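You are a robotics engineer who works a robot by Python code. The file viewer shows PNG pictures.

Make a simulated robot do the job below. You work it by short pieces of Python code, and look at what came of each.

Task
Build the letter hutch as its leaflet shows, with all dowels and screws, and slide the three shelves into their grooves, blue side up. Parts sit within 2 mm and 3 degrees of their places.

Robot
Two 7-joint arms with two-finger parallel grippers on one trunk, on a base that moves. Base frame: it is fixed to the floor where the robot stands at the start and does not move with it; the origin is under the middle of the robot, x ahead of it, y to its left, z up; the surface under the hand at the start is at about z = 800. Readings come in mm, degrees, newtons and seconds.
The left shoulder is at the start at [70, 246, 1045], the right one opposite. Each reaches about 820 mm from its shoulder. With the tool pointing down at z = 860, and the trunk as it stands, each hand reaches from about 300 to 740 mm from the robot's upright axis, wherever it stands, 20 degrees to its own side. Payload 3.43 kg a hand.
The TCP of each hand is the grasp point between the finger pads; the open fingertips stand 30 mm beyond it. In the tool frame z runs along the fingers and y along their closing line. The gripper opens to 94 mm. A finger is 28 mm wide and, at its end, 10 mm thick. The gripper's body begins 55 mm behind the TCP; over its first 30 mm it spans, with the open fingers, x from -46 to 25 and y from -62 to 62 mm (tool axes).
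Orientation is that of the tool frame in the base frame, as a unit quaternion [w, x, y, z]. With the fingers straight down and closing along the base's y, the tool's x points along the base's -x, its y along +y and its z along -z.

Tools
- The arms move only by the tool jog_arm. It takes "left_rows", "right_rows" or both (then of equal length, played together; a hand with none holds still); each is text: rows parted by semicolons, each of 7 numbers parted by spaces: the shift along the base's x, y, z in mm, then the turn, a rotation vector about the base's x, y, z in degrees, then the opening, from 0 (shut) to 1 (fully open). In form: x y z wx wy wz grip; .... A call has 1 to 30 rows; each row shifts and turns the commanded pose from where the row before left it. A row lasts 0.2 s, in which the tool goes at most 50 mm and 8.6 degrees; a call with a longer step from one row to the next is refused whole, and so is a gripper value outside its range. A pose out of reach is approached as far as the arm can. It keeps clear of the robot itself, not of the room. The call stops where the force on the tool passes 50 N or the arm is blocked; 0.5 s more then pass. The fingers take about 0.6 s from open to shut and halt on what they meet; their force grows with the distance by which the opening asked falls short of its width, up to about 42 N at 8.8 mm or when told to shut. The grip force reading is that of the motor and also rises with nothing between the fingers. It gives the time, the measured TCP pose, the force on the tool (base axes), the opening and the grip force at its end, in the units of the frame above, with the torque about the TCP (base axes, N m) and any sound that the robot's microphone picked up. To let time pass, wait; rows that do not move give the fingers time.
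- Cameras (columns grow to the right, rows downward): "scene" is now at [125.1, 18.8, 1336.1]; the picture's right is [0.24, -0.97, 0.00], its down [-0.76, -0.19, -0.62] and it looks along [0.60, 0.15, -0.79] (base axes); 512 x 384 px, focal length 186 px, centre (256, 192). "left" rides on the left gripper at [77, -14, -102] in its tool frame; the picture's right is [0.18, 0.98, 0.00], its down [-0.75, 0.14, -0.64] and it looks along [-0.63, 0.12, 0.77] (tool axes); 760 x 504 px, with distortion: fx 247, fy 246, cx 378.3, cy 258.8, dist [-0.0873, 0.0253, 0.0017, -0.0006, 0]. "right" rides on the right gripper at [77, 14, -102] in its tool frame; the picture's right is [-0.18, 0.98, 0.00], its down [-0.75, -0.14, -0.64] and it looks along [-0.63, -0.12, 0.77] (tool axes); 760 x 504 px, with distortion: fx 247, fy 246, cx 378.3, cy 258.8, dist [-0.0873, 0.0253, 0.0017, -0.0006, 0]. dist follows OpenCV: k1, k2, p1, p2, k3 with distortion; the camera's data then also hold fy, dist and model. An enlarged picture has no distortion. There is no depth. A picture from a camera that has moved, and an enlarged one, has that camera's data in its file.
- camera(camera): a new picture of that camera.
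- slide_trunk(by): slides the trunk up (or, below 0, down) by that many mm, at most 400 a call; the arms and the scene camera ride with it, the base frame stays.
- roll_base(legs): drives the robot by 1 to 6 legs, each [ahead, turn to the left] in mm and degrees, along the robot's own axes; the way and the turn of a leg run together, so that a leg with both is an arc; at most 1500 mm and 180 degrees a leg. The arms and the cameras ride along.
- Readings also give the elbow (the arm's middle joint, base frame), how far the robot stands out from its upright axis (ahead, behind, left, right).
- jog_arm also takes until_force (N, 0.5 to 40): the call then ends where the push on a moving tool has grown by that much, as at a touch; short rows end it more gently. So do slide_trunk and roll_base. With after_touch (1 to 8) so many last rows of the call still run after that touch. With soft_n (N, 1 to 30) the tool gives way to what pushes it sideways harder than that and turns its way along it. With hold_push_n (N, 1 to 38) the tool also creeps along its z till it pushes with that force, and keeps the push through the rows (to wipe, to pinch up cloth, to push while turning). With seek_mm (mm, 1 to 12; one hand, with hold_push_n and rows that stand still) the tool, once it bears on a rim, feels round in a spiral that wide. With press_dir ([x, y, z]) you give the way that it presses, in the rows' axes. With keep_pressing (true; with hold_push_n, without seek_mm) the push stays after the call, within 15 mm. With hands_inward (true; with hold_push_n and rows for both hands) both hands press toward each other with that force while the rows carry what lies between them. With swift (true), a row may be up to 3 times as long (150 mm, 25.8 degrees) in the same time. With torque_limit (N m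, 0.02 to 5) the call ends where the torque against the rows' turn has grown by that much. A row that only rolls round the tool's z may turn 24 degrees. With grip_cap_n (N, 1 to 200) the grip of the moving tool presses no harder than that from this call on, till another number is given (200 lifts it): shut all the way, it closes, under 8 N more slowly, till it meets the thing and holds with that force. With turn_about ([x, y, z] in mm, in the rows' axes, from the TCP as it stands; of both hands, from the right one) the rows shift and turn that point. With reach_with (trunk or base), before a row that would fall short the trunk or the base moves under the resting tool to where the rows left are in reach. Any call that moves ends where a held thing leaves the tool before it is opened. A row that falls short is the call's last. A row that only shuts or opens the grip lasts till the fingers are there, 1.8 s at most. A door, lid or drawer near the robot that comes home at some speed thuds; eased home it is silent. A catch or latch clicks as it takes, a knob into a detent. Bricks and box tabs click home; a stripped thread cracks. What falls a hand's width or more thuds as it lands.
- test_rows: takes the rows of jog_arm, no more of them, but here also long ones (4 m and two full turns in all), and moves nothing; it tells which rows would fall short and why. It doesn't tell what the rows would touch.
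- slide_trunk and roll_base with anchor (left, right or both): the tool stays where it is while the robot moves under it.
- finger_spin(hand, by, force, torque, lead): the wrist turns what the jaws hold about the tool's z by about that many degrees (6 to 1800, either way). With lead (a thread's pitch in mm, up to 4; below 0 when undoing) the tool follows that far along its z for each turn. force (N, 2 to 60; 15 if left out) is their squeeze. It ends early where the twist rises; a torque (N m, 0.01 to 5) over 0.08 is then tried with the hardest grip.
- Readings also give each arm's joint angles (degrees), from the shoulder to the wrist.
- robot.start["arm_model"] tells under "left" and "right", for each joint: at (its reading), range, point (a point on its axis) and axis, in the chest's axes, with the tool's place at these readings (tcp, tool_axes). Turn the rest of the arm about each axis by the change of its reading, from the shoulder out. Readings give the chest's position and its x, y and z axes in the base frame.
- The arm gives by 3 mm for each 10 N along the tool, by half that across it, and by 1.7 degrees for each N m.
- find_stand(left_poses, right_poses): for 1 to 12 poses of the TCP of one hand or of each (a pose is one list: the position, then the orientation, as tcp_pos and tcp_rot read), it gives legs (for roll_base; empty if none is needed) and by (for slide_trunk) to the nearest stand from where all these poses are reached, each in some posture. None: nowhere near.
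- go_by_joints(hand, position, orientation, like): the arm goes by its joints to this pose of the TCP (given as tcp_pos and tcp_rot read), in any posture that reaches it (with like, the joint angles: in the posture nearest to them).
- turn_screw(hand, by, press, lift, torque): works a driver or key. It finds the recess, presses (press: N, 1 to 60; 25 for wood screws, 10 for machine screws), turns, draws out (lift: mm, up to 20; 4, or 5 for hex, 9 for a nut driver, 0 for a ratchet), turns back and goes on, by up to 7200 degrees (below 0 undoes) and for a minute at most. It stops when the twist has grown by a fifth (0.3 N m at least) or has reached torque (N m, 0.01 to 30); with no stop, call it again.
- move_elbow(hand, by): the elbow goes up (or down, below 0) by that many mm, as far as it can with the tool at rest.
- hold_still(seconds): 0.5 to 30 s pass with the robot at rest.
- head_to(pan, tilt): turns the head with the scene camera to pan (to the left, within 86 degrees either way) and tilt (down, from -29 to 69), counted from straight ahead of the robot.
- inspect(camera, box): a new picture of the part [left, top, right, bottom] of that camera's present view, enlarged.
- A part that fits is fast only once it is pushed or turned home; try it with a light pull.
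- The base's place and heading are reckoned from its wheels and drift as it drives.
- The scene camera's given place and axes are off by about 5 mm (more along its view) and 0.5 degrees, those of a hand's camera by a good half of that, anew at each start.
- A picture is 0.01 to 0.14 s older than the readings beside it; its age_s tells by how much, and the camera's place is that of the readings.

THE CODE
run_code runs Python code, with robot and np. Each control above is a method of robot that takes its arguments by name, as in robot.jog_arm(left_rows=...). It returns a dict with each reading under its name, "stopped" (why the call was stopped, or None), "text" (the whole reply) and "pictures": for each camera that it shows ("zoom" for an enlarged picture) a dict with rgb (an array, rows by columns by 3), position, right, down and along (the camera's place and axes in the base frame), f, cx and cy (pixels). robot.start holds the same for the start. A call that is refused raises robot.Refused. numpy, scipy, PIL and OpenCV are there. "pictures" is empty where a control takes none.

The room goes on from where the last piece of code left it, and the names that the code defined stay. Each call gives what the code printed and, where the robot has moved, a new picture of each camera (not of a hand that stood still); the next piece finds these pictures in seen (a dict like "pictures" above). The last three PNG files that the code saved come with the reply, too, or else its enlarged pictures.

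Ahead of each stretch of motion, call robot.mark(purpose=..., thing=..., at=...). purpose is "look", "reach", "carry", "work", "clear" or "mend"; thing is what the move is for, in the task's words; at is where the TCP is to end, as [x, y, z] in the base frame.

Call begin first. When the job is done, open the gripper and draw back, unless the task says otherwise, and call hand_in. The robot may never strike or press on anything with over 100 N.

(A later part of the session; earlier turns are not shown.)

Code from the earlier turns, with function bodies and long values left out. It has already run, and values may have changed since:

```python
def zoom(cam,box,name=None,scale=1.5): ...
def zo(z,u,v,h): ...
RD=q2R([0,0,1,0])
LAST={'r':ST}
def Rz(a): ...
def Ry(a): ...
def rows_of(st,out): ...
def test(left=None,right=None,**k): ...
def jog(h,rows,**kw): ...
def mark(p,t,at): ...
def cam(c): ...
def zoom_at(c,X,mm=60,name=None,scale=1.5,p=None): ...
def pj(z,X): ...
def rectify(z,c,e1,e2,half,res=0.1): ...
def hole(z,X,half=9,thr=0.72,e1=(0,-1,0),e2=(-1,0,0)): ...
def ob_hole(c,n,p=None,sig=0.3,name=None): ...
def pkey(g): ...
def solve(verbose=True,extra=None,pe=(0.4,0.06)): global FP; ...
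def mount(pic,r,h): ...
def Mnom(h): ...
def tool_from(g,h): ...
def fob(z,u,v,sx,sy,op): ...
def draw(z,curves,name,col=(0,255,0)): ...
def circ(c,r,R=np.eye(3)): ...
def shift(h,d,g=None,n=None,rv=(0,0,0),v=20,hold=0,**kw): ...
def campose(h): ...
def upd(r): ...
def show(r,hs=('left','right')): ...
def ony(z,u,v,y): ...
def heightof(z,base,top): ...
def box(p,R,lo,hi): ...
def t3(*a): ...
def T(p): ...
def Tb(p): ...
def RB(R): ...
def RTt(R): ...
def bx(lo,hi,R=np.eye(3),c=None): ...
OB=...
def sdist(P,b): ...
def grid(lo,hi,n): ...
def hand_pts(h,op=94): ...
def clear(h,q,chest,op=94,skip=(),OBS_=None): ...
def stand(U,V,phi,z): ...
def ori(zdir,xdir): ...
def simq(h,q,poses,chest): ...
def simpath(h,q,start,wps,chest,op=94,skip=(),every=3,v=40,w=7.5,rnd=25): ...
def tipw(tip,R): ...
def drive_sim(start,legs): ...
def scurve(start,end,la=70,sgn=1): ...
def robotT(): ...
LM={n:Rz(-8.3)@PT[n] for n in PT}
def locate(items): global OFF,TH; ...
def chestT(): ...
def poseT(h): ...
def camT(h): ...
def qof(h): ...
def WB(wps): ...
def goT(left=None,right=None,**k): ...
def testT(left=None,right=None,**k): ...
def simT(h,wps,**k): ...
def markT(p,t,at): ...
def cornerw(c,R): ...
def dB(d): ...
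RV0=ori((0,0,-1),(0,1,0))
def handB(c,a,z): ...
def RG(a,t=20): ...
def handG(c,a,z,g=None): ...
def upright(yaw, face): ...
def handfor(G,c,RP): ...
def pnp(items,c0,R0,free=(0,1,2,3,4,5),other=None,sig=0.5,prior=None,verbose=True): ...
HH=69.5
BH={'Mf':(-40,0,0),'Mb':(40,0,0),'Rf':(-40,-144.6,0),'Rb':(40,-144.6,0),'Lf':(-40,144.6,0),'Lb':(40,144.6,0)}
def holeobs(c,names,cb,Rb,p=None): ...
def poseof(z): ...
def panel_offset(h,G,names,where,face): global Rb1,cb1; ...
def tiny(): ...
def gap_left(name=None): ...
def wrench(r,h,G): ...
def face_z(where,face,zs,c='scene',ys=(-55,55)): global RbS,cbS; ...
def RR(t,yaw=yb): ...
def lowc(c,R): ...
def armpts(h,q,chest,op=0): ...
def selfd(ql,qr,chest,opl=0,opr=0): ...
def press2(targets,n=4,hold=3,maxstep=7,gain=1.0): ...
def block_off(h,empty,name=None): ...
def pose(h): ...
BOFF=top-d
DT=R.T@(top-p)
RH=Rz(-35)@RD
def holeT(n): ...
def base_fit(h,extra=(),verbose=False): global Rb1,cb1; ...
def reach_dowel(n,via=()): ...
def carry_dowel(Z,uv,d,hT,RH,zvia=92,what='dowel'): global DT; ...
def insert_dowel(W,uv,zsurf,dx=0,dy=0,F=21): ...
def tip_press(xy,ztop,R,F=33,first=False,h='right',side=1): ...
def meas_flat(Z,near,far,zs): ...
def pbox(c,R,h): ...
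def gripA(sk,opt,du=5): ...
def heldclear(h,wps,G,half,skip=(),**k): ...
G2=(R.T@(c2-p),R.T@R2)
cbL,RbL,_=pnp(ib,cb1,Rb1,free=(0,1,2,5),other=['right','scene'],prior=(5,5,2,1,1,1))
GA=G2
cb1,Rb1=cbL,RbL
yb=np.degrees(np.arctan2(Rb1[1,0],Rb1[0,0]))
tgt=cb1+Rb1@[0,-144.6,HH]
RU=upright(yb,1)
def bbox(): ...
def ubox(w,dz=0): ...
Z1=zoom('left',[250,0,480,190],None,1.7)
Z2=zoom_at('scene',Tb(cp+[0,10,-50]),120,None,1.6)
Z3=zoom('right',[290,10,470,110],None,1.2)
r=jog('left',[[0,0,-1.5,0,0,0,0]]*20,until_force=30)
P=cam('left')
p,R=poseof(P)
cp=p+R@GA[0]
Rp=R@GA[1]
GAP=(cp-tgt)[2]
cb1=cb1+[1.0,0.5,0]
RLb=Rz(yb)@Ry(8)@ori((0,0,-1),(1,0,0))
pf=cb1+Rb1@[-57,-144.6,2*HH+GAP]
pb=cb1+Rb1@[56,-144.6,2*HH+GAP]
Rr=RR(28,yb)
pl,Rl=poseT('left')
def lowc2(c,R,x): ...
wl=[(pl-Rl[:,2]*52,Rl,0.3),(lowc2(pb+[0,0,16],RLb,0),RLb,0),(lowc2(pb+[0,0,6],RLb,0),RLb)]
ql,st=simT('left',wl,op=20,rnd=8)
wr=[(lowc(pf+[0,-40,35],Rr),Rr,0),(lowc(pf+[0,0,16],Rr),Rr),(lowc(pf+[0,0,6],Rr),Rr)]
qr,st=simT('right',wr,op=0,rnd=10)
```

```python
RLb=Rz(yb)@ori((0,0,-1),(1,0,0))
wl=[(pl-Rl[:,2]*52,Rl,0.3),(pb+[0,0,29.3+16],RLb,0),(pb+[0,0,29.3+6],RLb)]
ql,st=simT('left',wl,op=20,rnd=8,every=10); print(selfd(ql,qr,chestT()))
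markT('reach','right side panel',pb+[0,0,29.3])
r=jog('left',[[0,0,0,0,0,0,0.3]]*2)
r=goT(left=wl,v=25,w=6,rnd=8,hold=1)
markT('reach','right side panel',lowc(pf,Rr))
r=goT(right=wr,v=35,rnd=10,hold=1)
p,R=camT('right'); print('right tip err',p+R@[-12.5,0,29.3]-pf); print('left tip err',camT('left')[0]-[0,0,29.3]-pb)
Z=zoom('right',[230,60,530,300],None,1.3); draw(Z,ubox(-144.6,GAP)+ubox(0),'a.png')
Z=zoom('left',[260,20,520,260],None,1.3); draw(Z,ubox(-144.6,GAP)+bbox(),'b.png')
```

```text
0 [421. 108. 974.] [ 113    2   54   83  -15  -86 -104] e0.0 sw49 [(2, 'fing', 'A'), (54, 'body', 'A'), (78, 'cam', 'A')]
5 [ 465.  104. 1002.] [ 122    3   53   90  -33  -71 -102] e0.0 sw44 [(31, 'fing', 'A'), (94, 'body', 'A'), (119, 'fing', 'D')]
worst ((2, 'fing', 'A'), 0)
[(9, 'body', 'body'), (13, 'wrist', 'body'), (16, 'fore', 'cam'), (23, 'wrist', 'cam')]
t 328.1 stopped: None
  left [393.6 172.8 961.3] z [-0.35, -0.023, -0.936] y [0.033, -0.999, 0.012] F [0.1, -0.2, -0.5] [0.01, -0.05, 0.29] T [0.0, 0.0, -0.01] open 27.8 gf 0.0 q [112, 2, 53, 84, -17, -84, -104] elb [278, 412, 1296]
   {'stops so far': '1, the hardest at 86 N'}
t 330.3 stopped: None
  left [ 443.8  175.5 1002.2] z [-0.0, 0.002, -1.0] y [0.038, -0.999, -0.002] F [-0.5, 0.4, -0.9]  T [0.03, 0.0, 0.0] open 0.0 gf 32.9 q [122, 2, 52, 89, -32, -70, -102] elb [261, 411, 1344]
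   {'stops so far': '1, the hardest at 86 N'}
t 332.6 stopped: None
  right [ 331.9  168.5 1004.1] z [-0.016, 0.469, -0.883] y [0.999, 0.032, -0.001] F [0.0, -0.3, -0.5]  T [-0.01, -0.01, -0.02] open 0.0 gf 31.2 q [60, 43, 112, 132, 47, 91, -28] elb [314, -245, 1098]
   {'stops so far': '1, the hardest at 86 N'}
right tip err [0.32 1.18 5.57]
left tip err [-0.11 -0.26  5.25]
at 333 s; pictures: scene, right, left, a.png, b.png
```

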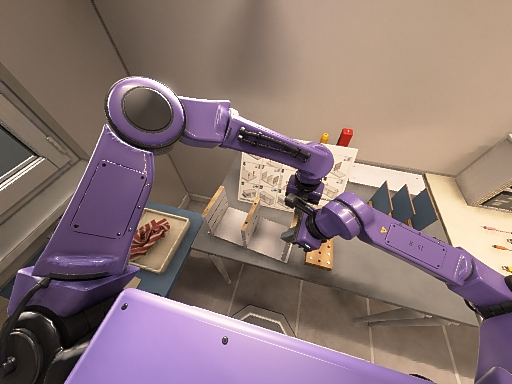

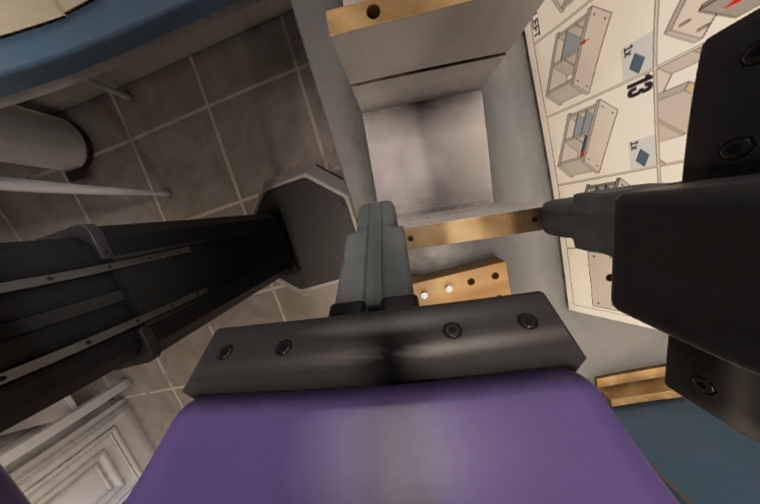

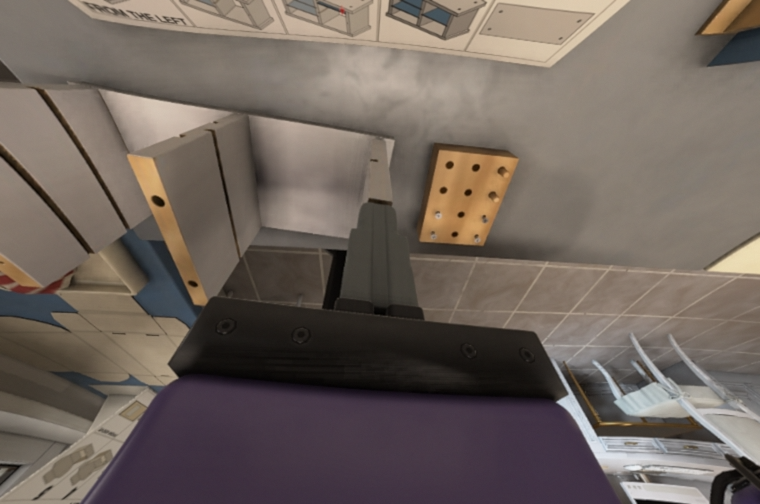

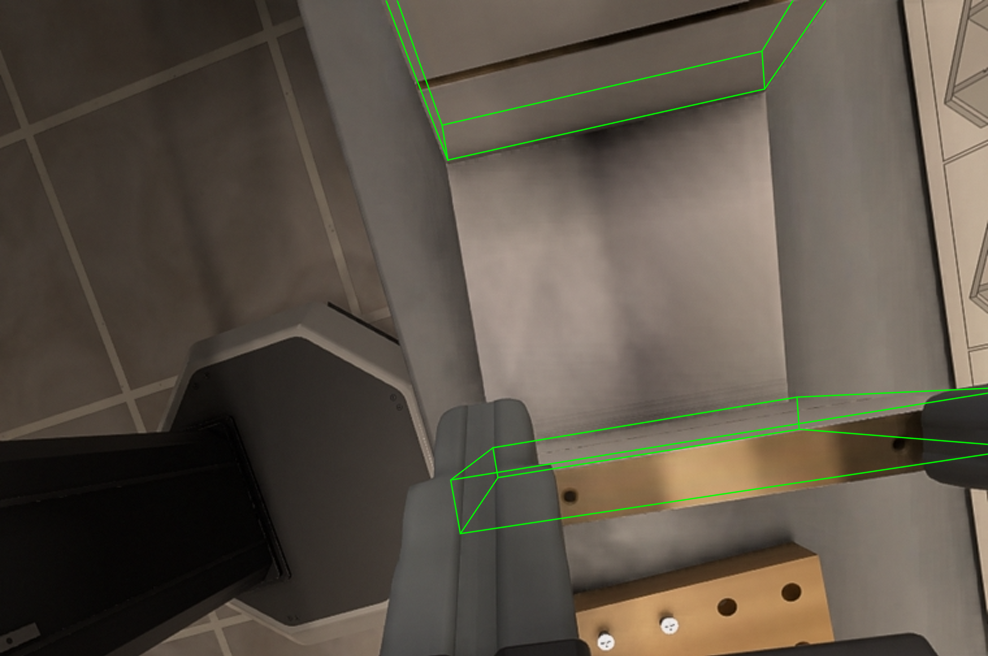

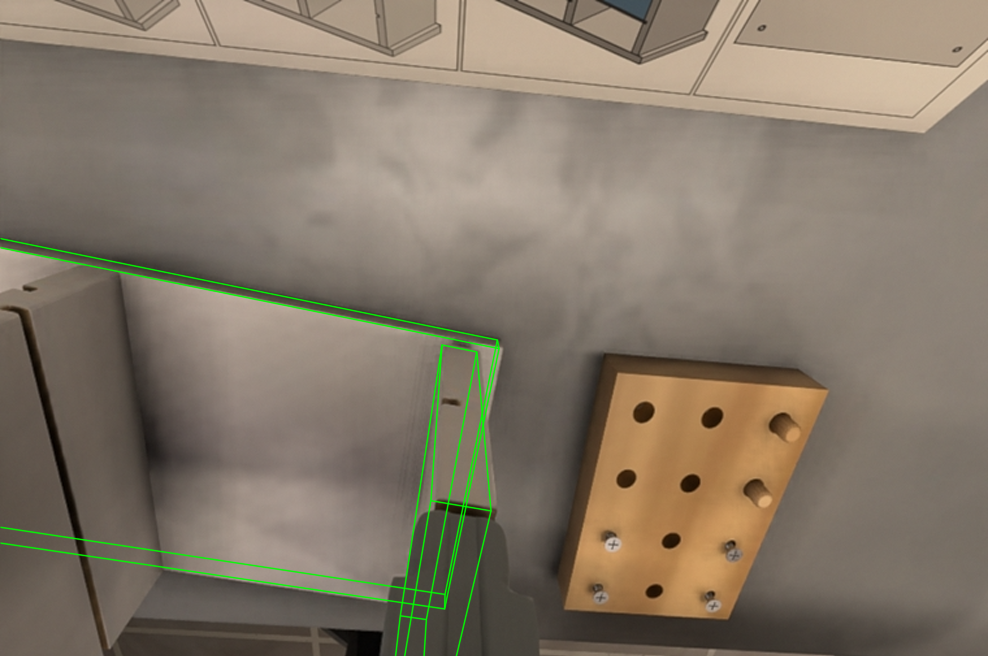

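```python
markT('work','right side panel',pb+[0,0,29.3-GAP])
r=upd(robot.jog_arm(left_rows='%.2f %.2f -2.5 0 0 0 0'%tuple(dB([0,-0.8,0])[:2]),right_rows='%.2f %.2f -2.5 0 0 0 0'%tuple(dB([0,-2.8,0])[:2])))
r=shift('right',[0,0,-10],n=5,until_force=3)
r=shift('left',[0,0,-10],n=5,until_force=3)
for Ft in (18,30,38,42,44):
    r=press2({'left':Ft,'right':Ft},hold=2)
    if r['stopped']: break
M2=zoom_at('scene',Tb(cb1+Rb1@[-62,-144,5]),30,'b.png',1.3)
```

```text
t 334.4 stopped: stopped in row 3 (right hand): the force on the tool changed by as much as was asked; the commanded pose now lies on the row's line, as far along as the tool got
  right [331.8 166.5 999.2] z [-0.016, 0.469, -0.883] y [0.999, 0.032, -0.001] F [1.4, -0.1, 1.0]  T [0.02, 0.0, -0.01] open 0.0 gf 31.7 q [59, 44, 112, 132, 47, 90, -28] elb [310, -247, 1099]
   {'stops so far': '1, the hardest at 86 N'}
t 335.6 stopped: stopped in row 4 (left hand): the force on the tool changed by as much as was asked; the commanded pose now lies on the row's line, as far along as the tool got
  left [442.1 173.7 997.2] z [-0.0, 0.002, -1.0] y [0.04, -0.999, -0.002] F [0.0, -0.6, 0.9]  T [0.01, 0.0, 0.0] open 0.0 gf 32.7 q [122, 1, 52, 89, -32, -70, -102] elb [259, 407, 1340]
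   {'stops so far': '1, the hardest at 86 N'}
 {'left': ([0.4, 1.0, 11.1], 996.3), 'right': ([0.4, -0.4, 10.7], 999.6)}
 {'left': ([0.9, 3.7, 20.0], 995.0), 'right': ([2.0, -5.0, 18.0], 997.6)}
 {'left': ([1.6, 0.7, 27.2], 993.2), 'right': ([2.7, -1.9, 23.5], 994.8)}
 {'left': ([2.0, 3.6, 32.6], 989.2), 'right': ([3.2, -6.4, 30.3], 991.4)}
 {'left': ([1.9, 2.0, 33.8], 987.3), 'right': ([2.2, -6.0, 35.9], 990.3)}
at 342 s; pictures: scene, right, left, b.png
```

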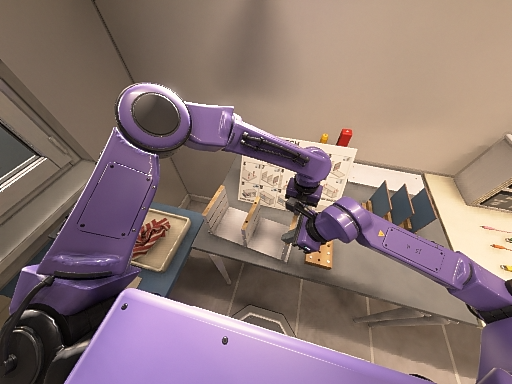

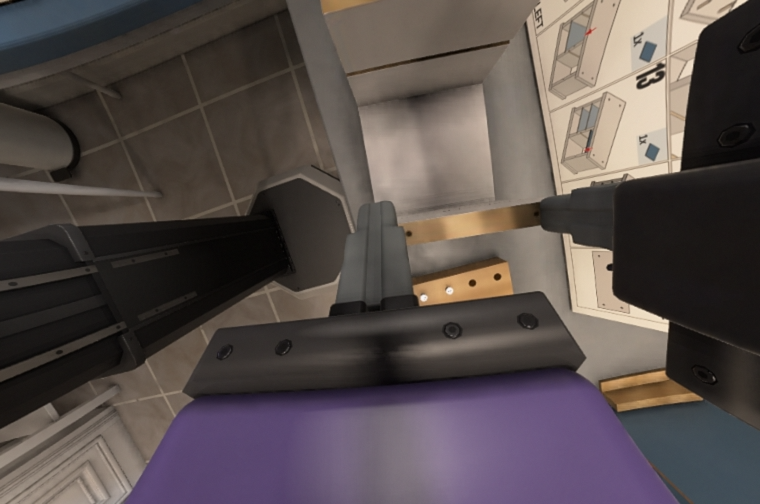

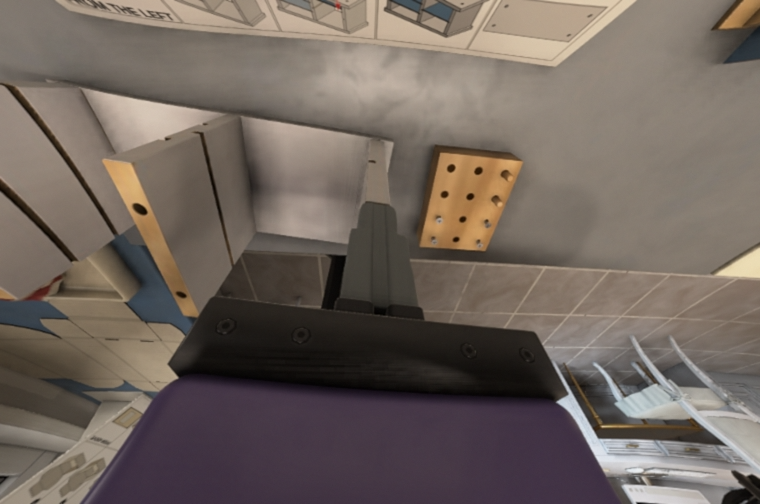

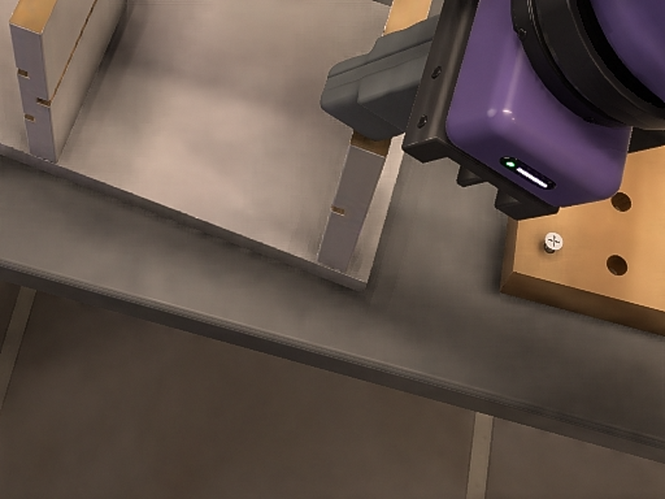

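```python
for Ft in (46,46,45,45):
    r=press2({'left':Ft,'right':Ft-1},hold=2)
    if r['stopped'] or r['left_mean force'][2]+r['right_mean force'][2]>84: break
M2=zoom_at('scene',Tb(cb1+Rb1@[-62,-100,5]),30,'b.png',1.3)
M3=zoom_at('left',Tb(cb1+Rb1@[70,-144,5]),30,'a.png',1.2)
```

```text
{'left': ([2.7, 1.2, 39.9], 986.0), 'right': ([1.4, -3.7, 36.8], 989.2)}
 {'left': ([1.7, 0.5, 42.2], 985.5), 'right': ([1.8, -1.5, 39.0], 987.4)}
 {'left': ([1.8, 0.6, 42.0], 985.5), 'right': ([1.9, -1.0, 44.2], 987.2)}
at 346 s; pictures: scene, b.png, a.png
```

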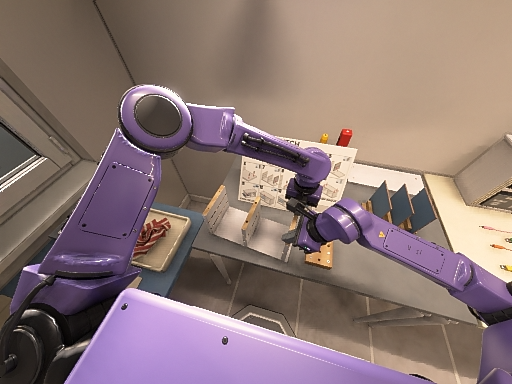

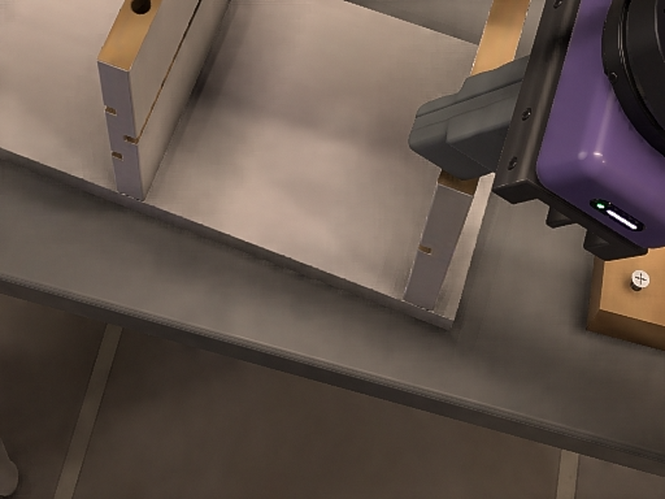

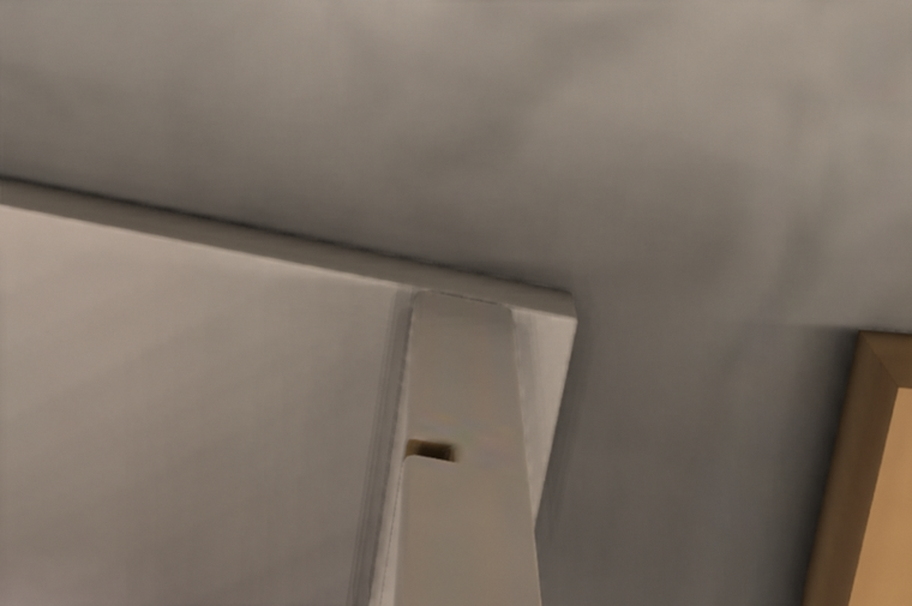

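```python
OB['A']=bx((-70,-8,0),(70,8,140),Rb1,cb1+Rb1@[0,-144.6,70])
pl,Rl=poseT('left'); markT('clear','right side panel',pl+[0,0,50])
r=upd(robot.jog_arm(left_rows=';'.join(['0 0 4.5 0 0 0 0']*5+['0 0 0 0 0 0 0']),right_rows=';'.join(['0 -0.9 4.5 0 0 0 0']*5+['0 0 0 0 0 0 0']))); show(r)
pl,Rl=poseT('left'); pr,Rr0=poseT('right'); print(pl,pr)
d=LM['d3R']+BOFF+[0.4,0.5,0]
wr=[(pr+[0,-30,12],Rr0),((380,-10,995),RR(10),0.19),(d+[0,0,75],RV0),(d+[0,0,50],RV0),(d+[0,0,20],RV0)]
wl=[(pl+[0,15,45],Rl),((440,270,1050),Rz(90)@Rl),((400,440,1045),Rz(yb)@RD,0.5)]
qr,_=simT('right',wr,op=18,rnd=12); ql,_=simT('left',wl,op=20,rnd=20,every=4); print(testT(left=wl,right=wr))
print({k:v for k,v in LAST['r'].items() if k in('stands out','trunk travel left (down, up)')}); tiny()
```

```text
t 348.4 stopped: None
  left [444.4 176.2 987.1] z [0.004, 0.0, -1.0] y [0.036, -0.999, 0.0] F [0.2, -0.2, -0.1]  T [0.05, 0.0, 0.0] open 0.0 gf 33.1 q [121, 1, 51, 89, -33, -69, -103] elb [257, 411, 1337]
  right [332.  164.6 992.3] z [-0.014, 0.468, -0.884] y [1.0, 0.029, -0.0] F [0.3, 0.6, 0.1]  T [-0.02, 0.01, 0.02] open 0.0 gf 31.0 q [59, 45, 111, 132, 48, 88, -28] elb [308, -254, 1097]
   {'stops so far': '1, the hardest at 86 N'}
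[466.98 104.82 986.79] [353.16 108.22 991.75]
0 [353.  96. 997.] [ 59  47 112 133  49  88 -29] e0.0 sw109 [(34, 'fing', 'A'), (97, 'body', 'A'), (125, 'wrist', 'A')]
3 [381.  -8. 993.] [ 69  57 107 130  50 105 -46] e0.0 sw100 [(101, 'fing', 'A'), (136, 'body', 'A'), (136, 'fing', 'block')]
6 [459. -36. 914.] [ 71  49  96 109  42 104 -61] e0.0 sw97 [(56, 'cam', 'A'), (59, 'fing', 'block'), (104, 'fing', 'table')]
8 [460. -37. 866.] [ 65  47  95 105  40  98 -60] e0.0 sw97 [(11, 'fing', 'block'), (31, 'cam', 'A'), (56, 'fing', 'table')]
worst ((11, 'fing', 'block'), 8)
0 [467. 109. 999.] [ 122    2   51   90  -32  -70 -103] e0.0 sw42 [(35, 'fing', 'A'), (98, 'body', 'A'), (113, 'fing', 'D')]
4 [ 460.  157. 1036.] [133   8  46  98 -26 -68 -87] e0.0 sw37 [(75, 'fing', 'A'), (91, 'fing', 'D'), (136, 'body', 'A')]
8 [ 451.  207. 1042.] [142  11  37 106 -21 -62 -67] e0.0 sw29 [(79, 'fing', 'D'), (104, 'fing', 'A'), (141, 'body', 'D')]
12 [ 442.  256. 1048.] [150  11  28 112 -15 -57 -49] e0.0 sw23 [(84, 'fing', 'D'), (139, 'fing', 'B'), (147, 'body', 'D')]
16 [ 430.  311. 1049.] [157  11  17 117  -9 -53 -33] e0.0 sw16 [(89, 'fing', 'D'), (101, 'fing', 'B'), (147, 'body', 'D')]
20 [ 417.  367. 1047.] [162   9   6 121  -3 -49 -19] e0.0 sw10 [(84, 'fing', 'B'), (112, 'fing', 'D'), (146, 'body', 'B')]
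24 [ 404.  423. 1046.] [164   7  -5 123   5 -47  -5] e0.0 sw5 [(82, 'fing', 'B'), (145, 'body', 'B'), (155, 'fing', 'D')]
26 [ 400.  440. 1045.] [164   6  -9 124   7 -46  -1] e0.0 sw3 [(82, 'fing', 'B'), (144, 'body', 'B'), (171, 'fing', 'D')]
worst ((35, 'fing', 'A'), 0)
every row is in reach
{'trunk travel left (down, up)': [-783.0, 57.0], 'stands out': [577.0, 272.0, 314.0, 504.0]}
at 348 s; pictures: scene, right, t.png
```

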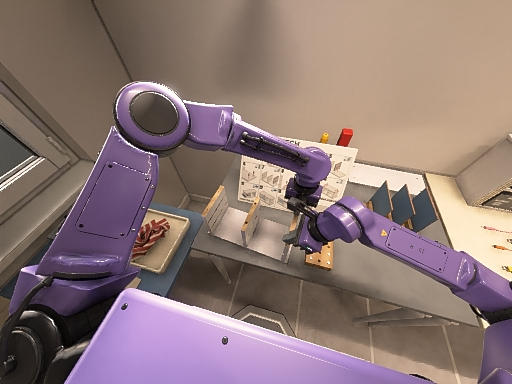

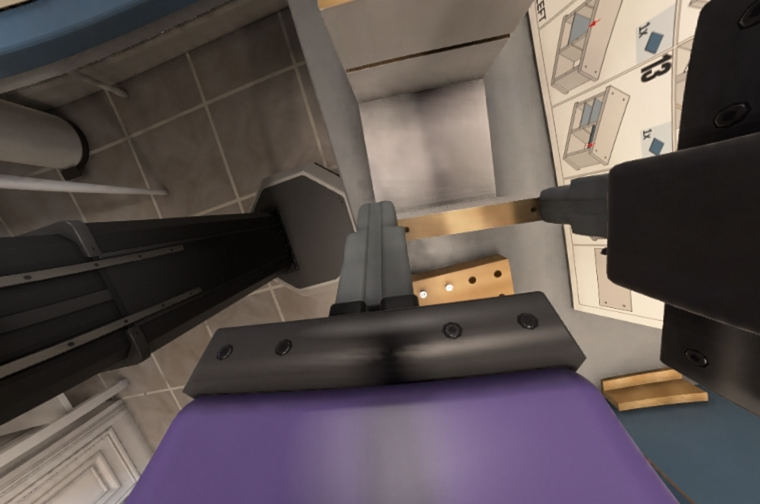

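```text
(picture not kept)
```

```python
markT('reach','dowel',d+[0,0,19.5])
r=goT(left=wl,right=wr,v=40,w=8,rnd=15,hold=1)
Z=zoom('right',[315,170,442,254],None,1.2); p,R=poseof(Z); print(R.T@(d-p))
draw(Z,[circ(Tb(d),2.8),circ(Tb(d-[0,0,13.7]),4.5)],'a.png')
BH.update({'Df':(-39.8,0,139),'Db':(39.8,0,139)})
ZL=zoom('left',[100,100,420,310],None,1.4); draw(ZL,ubox(0)+ubox(144.6)+[circ(Tb(holeT(n)),4.1) for n in('Df','Db')],'b.png')
```

```text
t 354.7 stopped: None
  left [ 330.   498.8 1045.9] z [0.006, -0.002, -1.0] y [-0.032, 0.999, -0.002] F [0.0, 0.0, -0.1]  T [-0.04, 0.0, 0.01] open 46.3 gf 0.0 q [165, 6, -8, 124, 6, -46, 0] elb [98, 437, 1476]
  right [458.9  35.2 866.5] z [0.002, -0.001, -1.0] y [0.99, 0.14, 0.001] F [-0.1, 0.4, 0.5]  T [0.01, -0.02, 0.05] open 17.0 gf 0.2 q [65, 47, 95, 105, 40, 98, -60] elb [309, -258, 1114]
   {'stops so far': '1, the hardest at 86 N'}
[-0.14 -0.5  18.76]
at 355 s; pictures: scene, right, left, a.png, b.png
```

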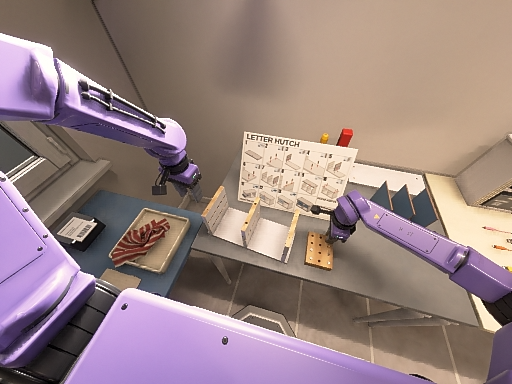

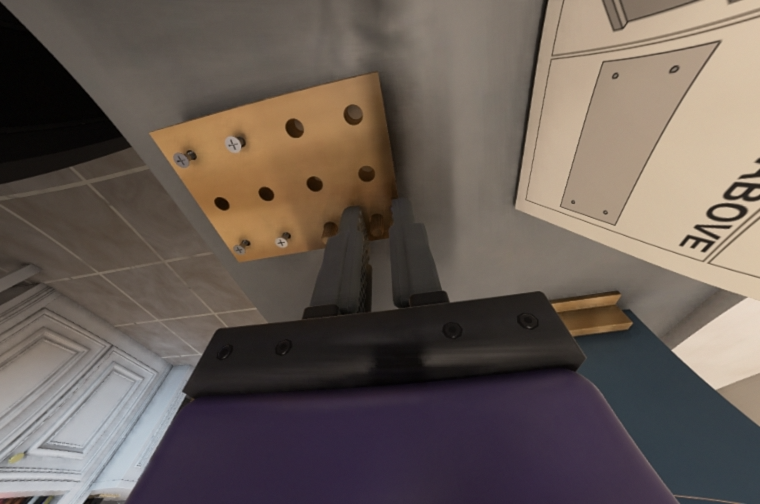

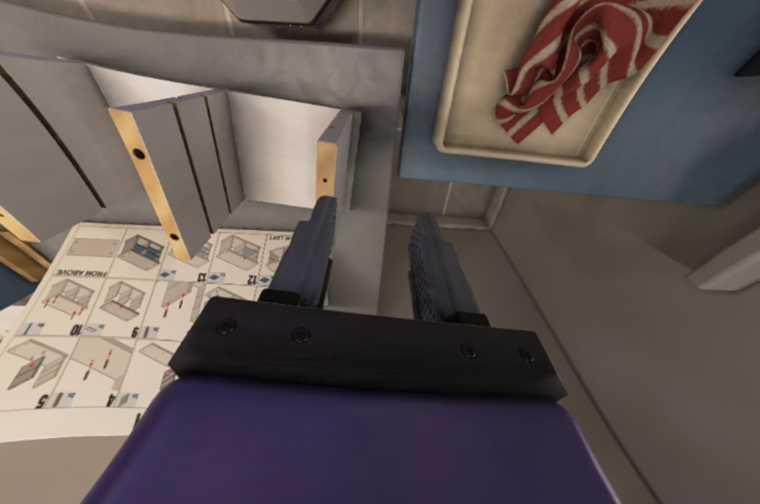

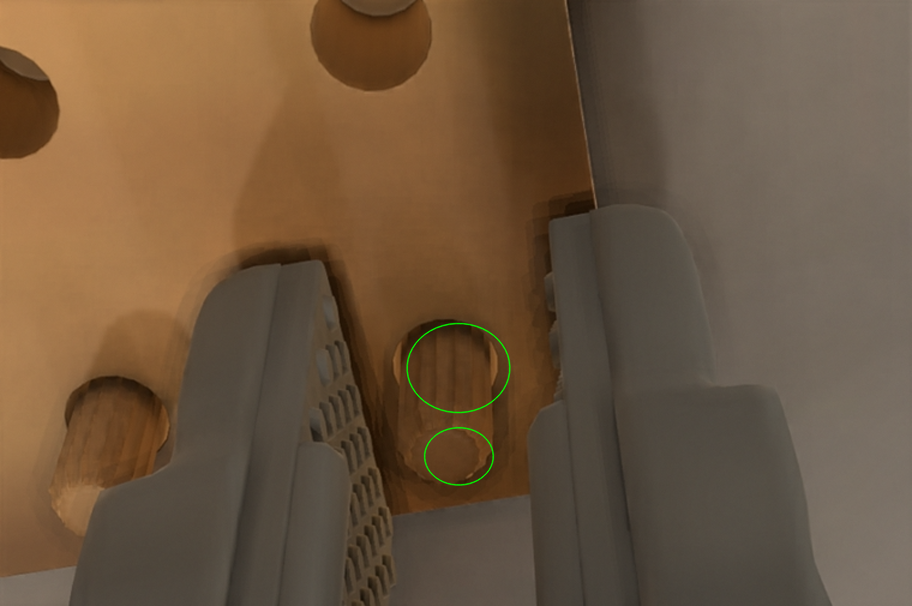

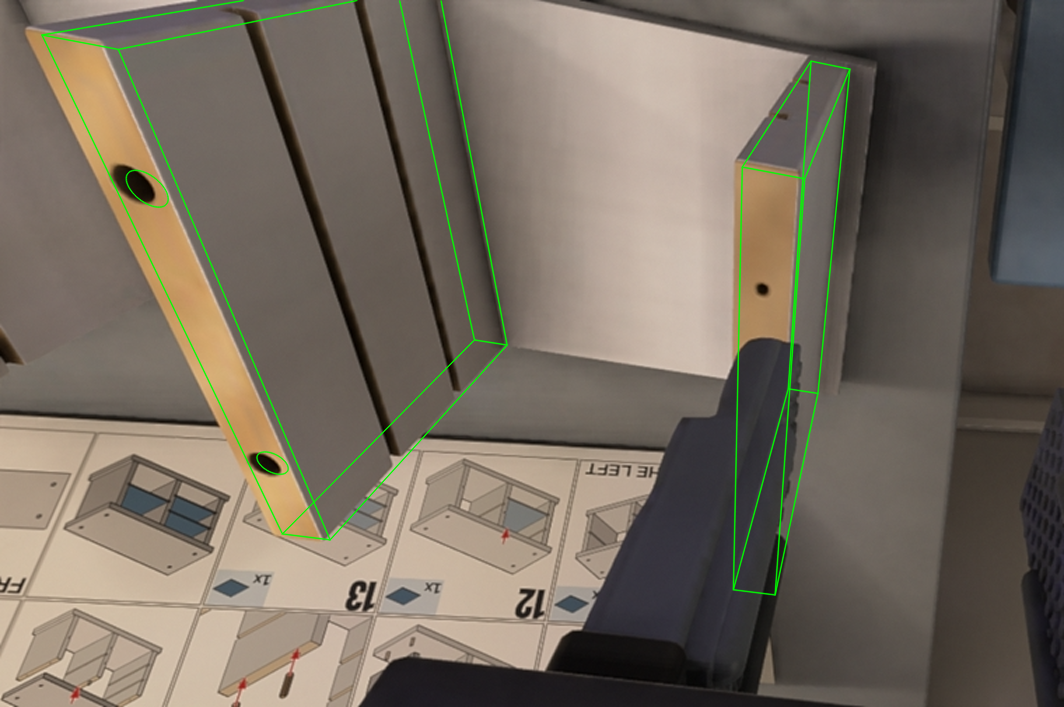

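```python
def carry_top(Z,uv,d,hT,RH):
    global DT
    p,R=poseof(Z); top=T(zo(Z,*uv,d[2])); DT=R.T@(top-p); print('in hand',DT)
    if abs(DT[1])>0.8: shift('right',dB(R[:,1]*DT[1]*0.7),n=1)
    jog('right','0 0 0 0 0 0 0')
    p,R=poseT('right'); markT('carry','dowel',hT+[0,0,38])
    r=goT(right=[(p+[0,0,50],R),((445,0,1030),Rz(40)@R),(hT+[0,-50,80],RH),(hT+[0,0,DT[2]+30+15],RH)],rnd=25,hold=1)
    W=zoom('right',[315,150,442,234],None,1.2); p,R=poseof(W)
    draw(W,[circ(Tb(p+R@[DT[0],0,DT[2]+28.5]),4,RB(R)),circ(Tb(hT),4.1)],'b.png'); return W
cb1=cb1+[-0.8,-1.2,0.6]
W=carry_top(Z,(445,453),d,holeT('Db'),RH)
W2=zoom('right',[240,40,520,260],None,1.3); draw(W2,ubox(0)+[circ(Tb(holeT(n)),4.1) for n in('Df','Db')],'a.png')
```

```text
in hand [ 0.43 -1.55 18.76]
t 355.1 stopped: None
  right [458.   35.5 864.7] z [0.002, -0.001, -1.0] y [0.99, 0.14, 0.001] F [0.3, 0.2, 0.2]  T [0.04, 0.04, 0.0] open 17.0 gf 0.0 q [65, 47, 95, 105, 40, 98, -60] elb [310, -260, 1112]
   {'stops so far': '1, the hardest at 86 N'}
t 355.7 stopped: None
  right [457.9  35.7 865.3] z [0.002, -0.001, -1.0] y [0.99, 0.141, 0.001] F [-0.7, 0.1, 0.0] [-0.15, 0.03, -0.04] T [0.04, -0.05, 0.0] open 6.2 gf 41.7 q [65, 47, 95, 106, 40, 98, -60] elb [310, -260, 1112]
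   {'stops so far': '1, the hardest at 86 N'}
t 359.3 stopped: None
  right [ 422.1  316.7 1019.8] z [0.004, -0.001, -1.0] y [0.449, 0.893, 0.001] F [-0.4, -0.8, 0.2]  T [-0.02, -0.01, 0.01] open 6.2 gf 42.1 q [89, -3, 92, 72, 52, 112, -105] elb [358, -13, 1203]
   {'stops so far': '1, the hardest at 86 N'}
at 359 s; pictures: scene, right, b.png, a.png
```

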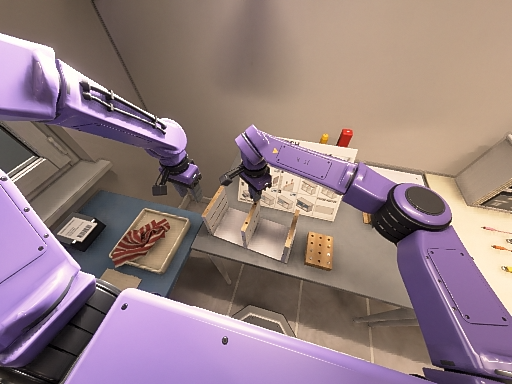

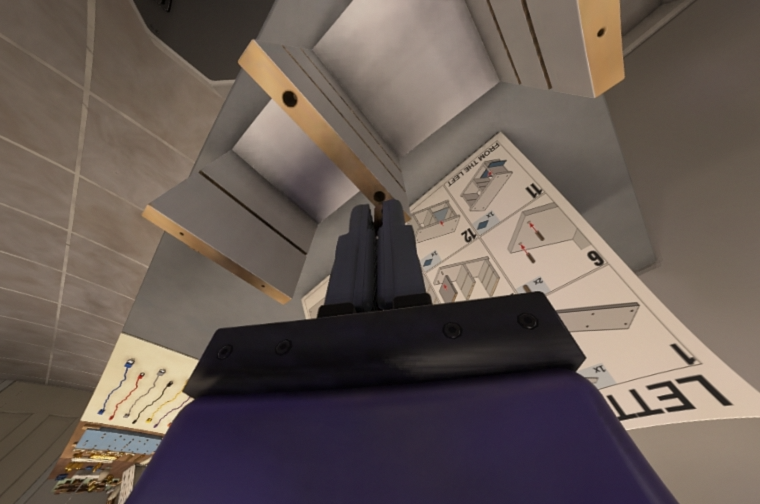

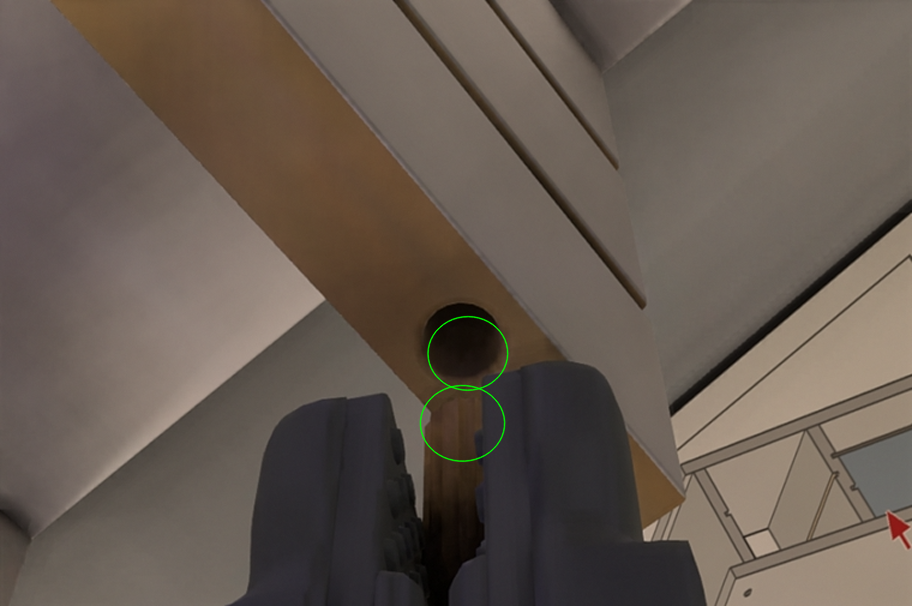

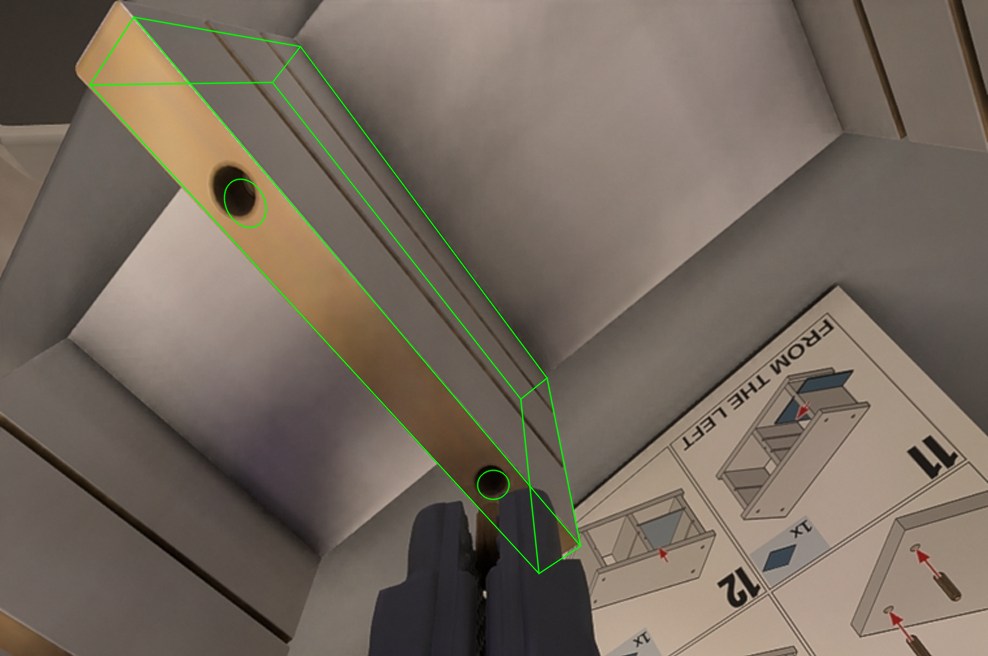

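```python
it=[(W,461.5,341.5,BH['Db']),(W2,234,191,BH['Df']),(W2,121,1,(-69.5,7.2,139)),(W2,74,69,(-69.5,-7.2,139))]
cb1,Rb1,_=pnp(it,cb1,Rb1,free=(0,1,2,5),prior=(5,5,2,1,1,1)); zt=cb1[2]+139
hpb=insert_dowel(W,(461.5,341.5),zt,-0.6,0.2)
W=zoom('right',[315,170,442,254],'a.png',1.0)
```

```text
pnp [421.81 253.43 818.07] d [-2.2   1.02  1.89  0.    0.    0.19] sd [0.11 0.15 0.34 0.13] other [] 
  res [-0.5, -0.2, 1.2, 0.9, -1.7, -1.4, 1.1, 0.7]
offset [ -1.51   1.03 -13.33]
t 360.1 stopped: None
  right [ 422.3  319.5 1006.9] z [0.004, -0.001, -1.0] y [0.449, 0.893, 0.001] F [0.2, -0.2, 0.1]  T [-0.01, 0.01, -0.02] open 6.2 gf 42.3 q [88, -3, 92, 72, 51, 111, -105] elb [357, -15, 1193]
   {'stops so far': '1, the hardest at 86 N'}
t 364.1 stopped: stopped in row 17 (right hand): the force on the tool changed by as much as was asked; the commanded pose now lies on the row's line, as far along as the tool got
  right [422.  318.4 994.2] z [0.005, -0.003, -1.0] y [0.451, 0.892, -0.001] F [0.1, -0.1, 2.1]  T [-0.03, -0.04, -0.01] open 6.2 gf 42.1 q [87, -3, 91, 72, 51, 110, -104] elb [357, -12, 1186]
   {'stops so far': '1, the hardest at 86 N'}
depth 10.741186938070598 [ 3.64 -0.13 38.01]
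at 364 s; pictures: scene, right, a.png
```

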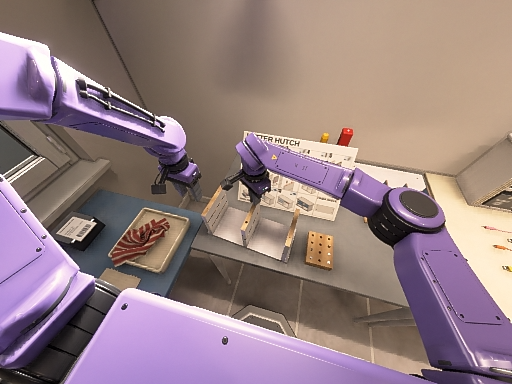

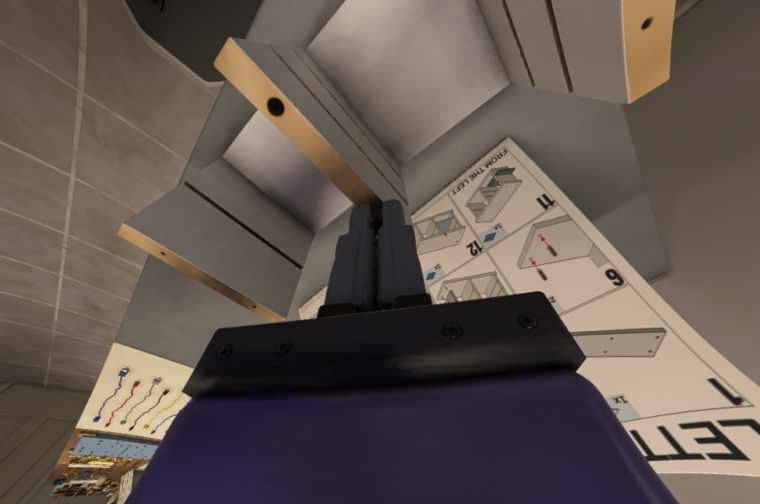

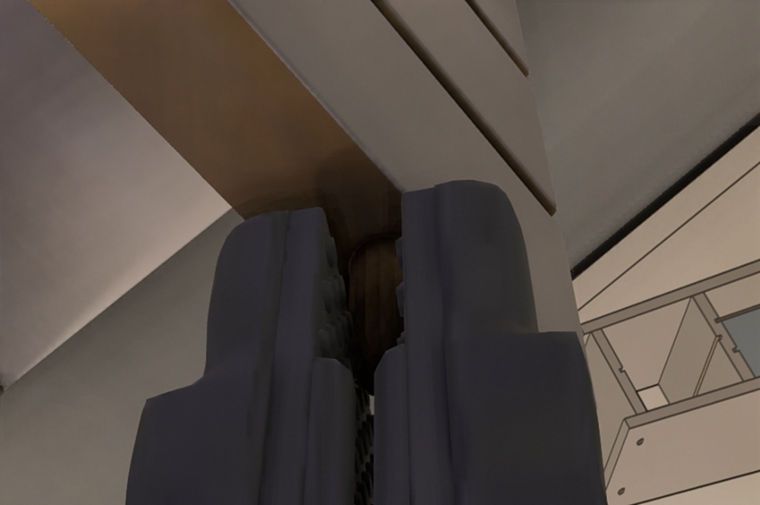

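```python
markT('clear','dowel',hpb+[0,0,80])
r=jog('right','0 0 0 0 0 0 0.19')
p,R=poseT('right'); d=LM['d2R']+[0.4,0.4,0]
markT('reach','dowel',d+[0,0,19.5])
r=goT(right=[(p+[0,0,42],R,0.19),((435,10,1025),Rz(40)@RV0),(d+[0,0,85],RV0),(d+[0,0,50],RV0),(d+[0,0,20],RV0)],v=38,rnd=14,hold=1)
Z=zoom('right',[315,170,442,254],None,1.2); p,R=poseof(Z); print(R.T@(d-p))
draw(Z,[circ(Tb(d),2.8),circ(Tb(d-[0,0,13.7]),4.5)],'a.png')
ZL=zoom('left',[100,100,420,310],None,1.4); draw(ZL,ubox(0)+ubox(144.6)+[circ(Tb(holeT(n)),4.1) for n in('Df','Db')],'b.png')
```

```text
t 364.6 stopped: None
  right [420.6 318.9 993.3] z [0.006, -0.001, -1.0] y [0.449, 0.893, 0.001] F [0.4, 0.1, 0.5] [-0.35, -0.15, 1.16] T [0.0, -0.03, 0.0] open 18.3 gf 0.1 q [87, -3, 91, 72, 51, 110, -104] elb [356, -10, 1186]
   {'stops so far': '1, the hardest at 86 N'}
t 368.6 stopped: None
  right [427.5  32.9 866.6] z [-0.005, 0.004, -1.0] y [0.989, 0.147, -0.004] F [-0.7, 0.0, 0.6]  T [0.0, -0.01, 0.01] open 18.3 gf 0.0 q [65, 50, 94, 112, 39, 98, -56] elb [302, -272, 1112]
   {'stops so far': '1, the hardest at 86 N'}
[-1.27 -0.63 19.97]
at 369 s; pictures: scene, right, a.png, b.png
```

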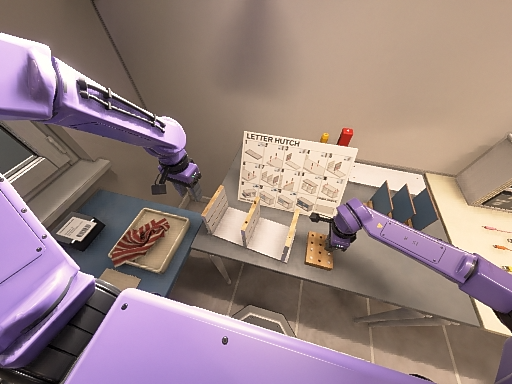

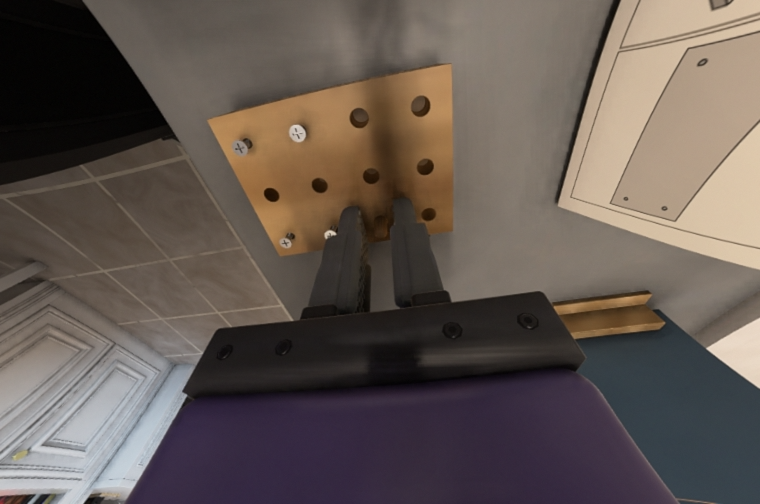

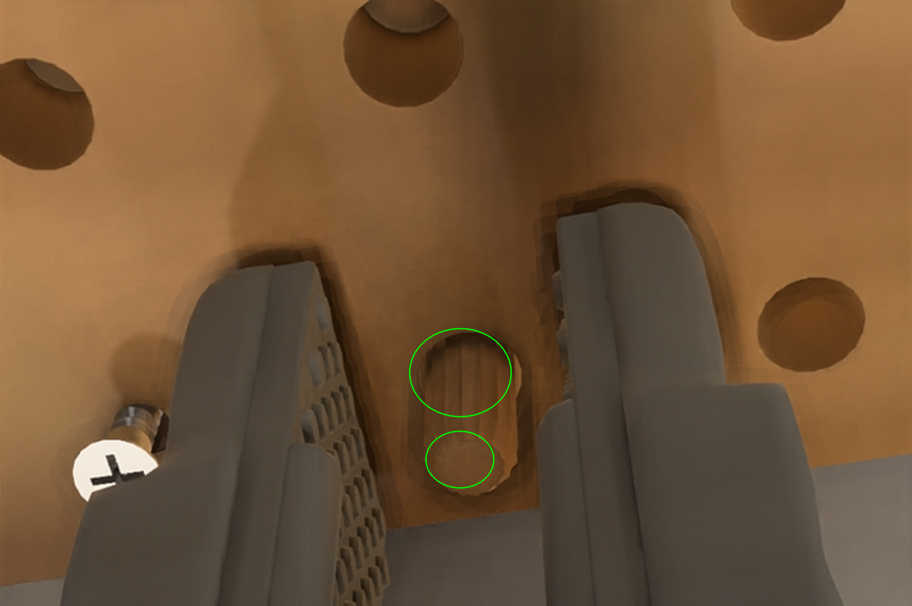

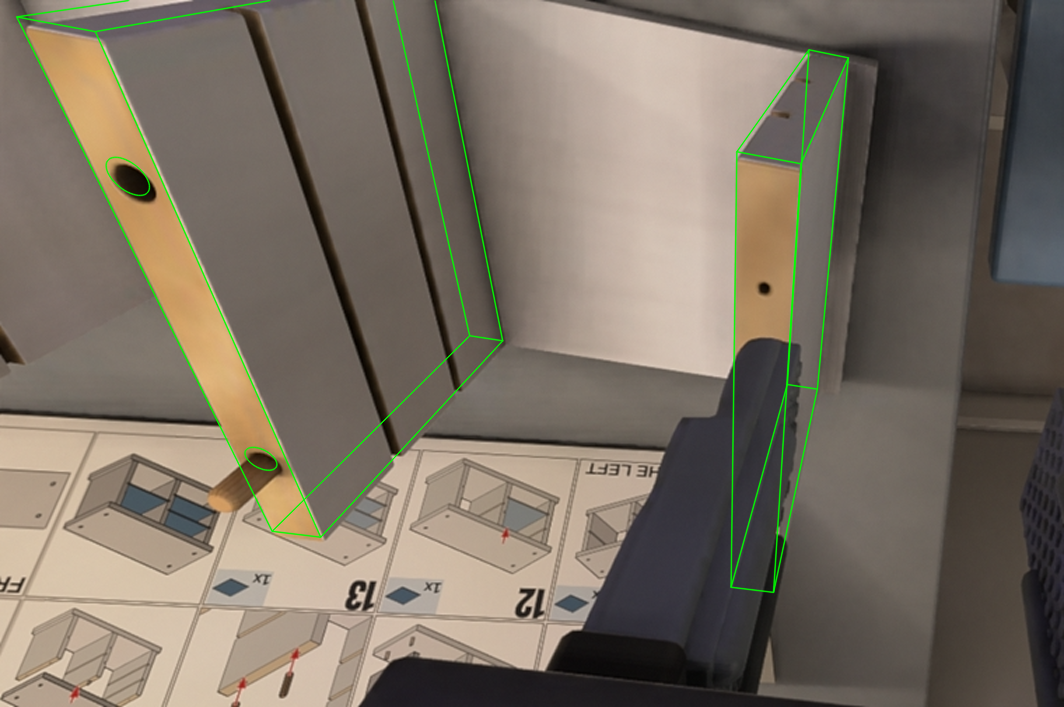

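```python
W=carry_top(Z,(469,463),d,holeT('Df')+[0.6,0,-1],RH)
W2=zoom('right',[290,110,520,310],None,1.3); draw(W2,ubox(0)+[circ(Tb(holeT(n)),4.1) for n in('Df','Db')],'a.png')
```

```text
in hand [-1.7   0.05 19.97]
t 369.1 stopped: None
  right [427.5  33.  866.6] z [-0.005, 0.004, -1.0] y [0.99, 0.144, -0.004] F [-0.9, 0.4, -0.1] [0.08, 0.18, 0.14] T [-0.02, 0.01, -0.06] open 6.1 gf 41.4 q [65, 50, 94, 112, 40, 98, -56] elb [302, -272, 1112]
   {'stops so far': '1, the hardest at 86 N'}
t 372.7 stopped: None
  right [ 339.1  314.9 1023.3] z [0.0, 0.0, -1.0] y [0.455, 0.89, 0.0] F [-0.5, 0.4, 0.5]  T [0.01, 0.01, 0.04] open 6.1 gf 41.5 q [89, -1, 93, 88, 51, 114, -92] elb [363, -20, 1195]
   {'stops so far': '1, the hardest at 86 N'}
at 373 s; pictures: scene, right, b.png, a.png
```

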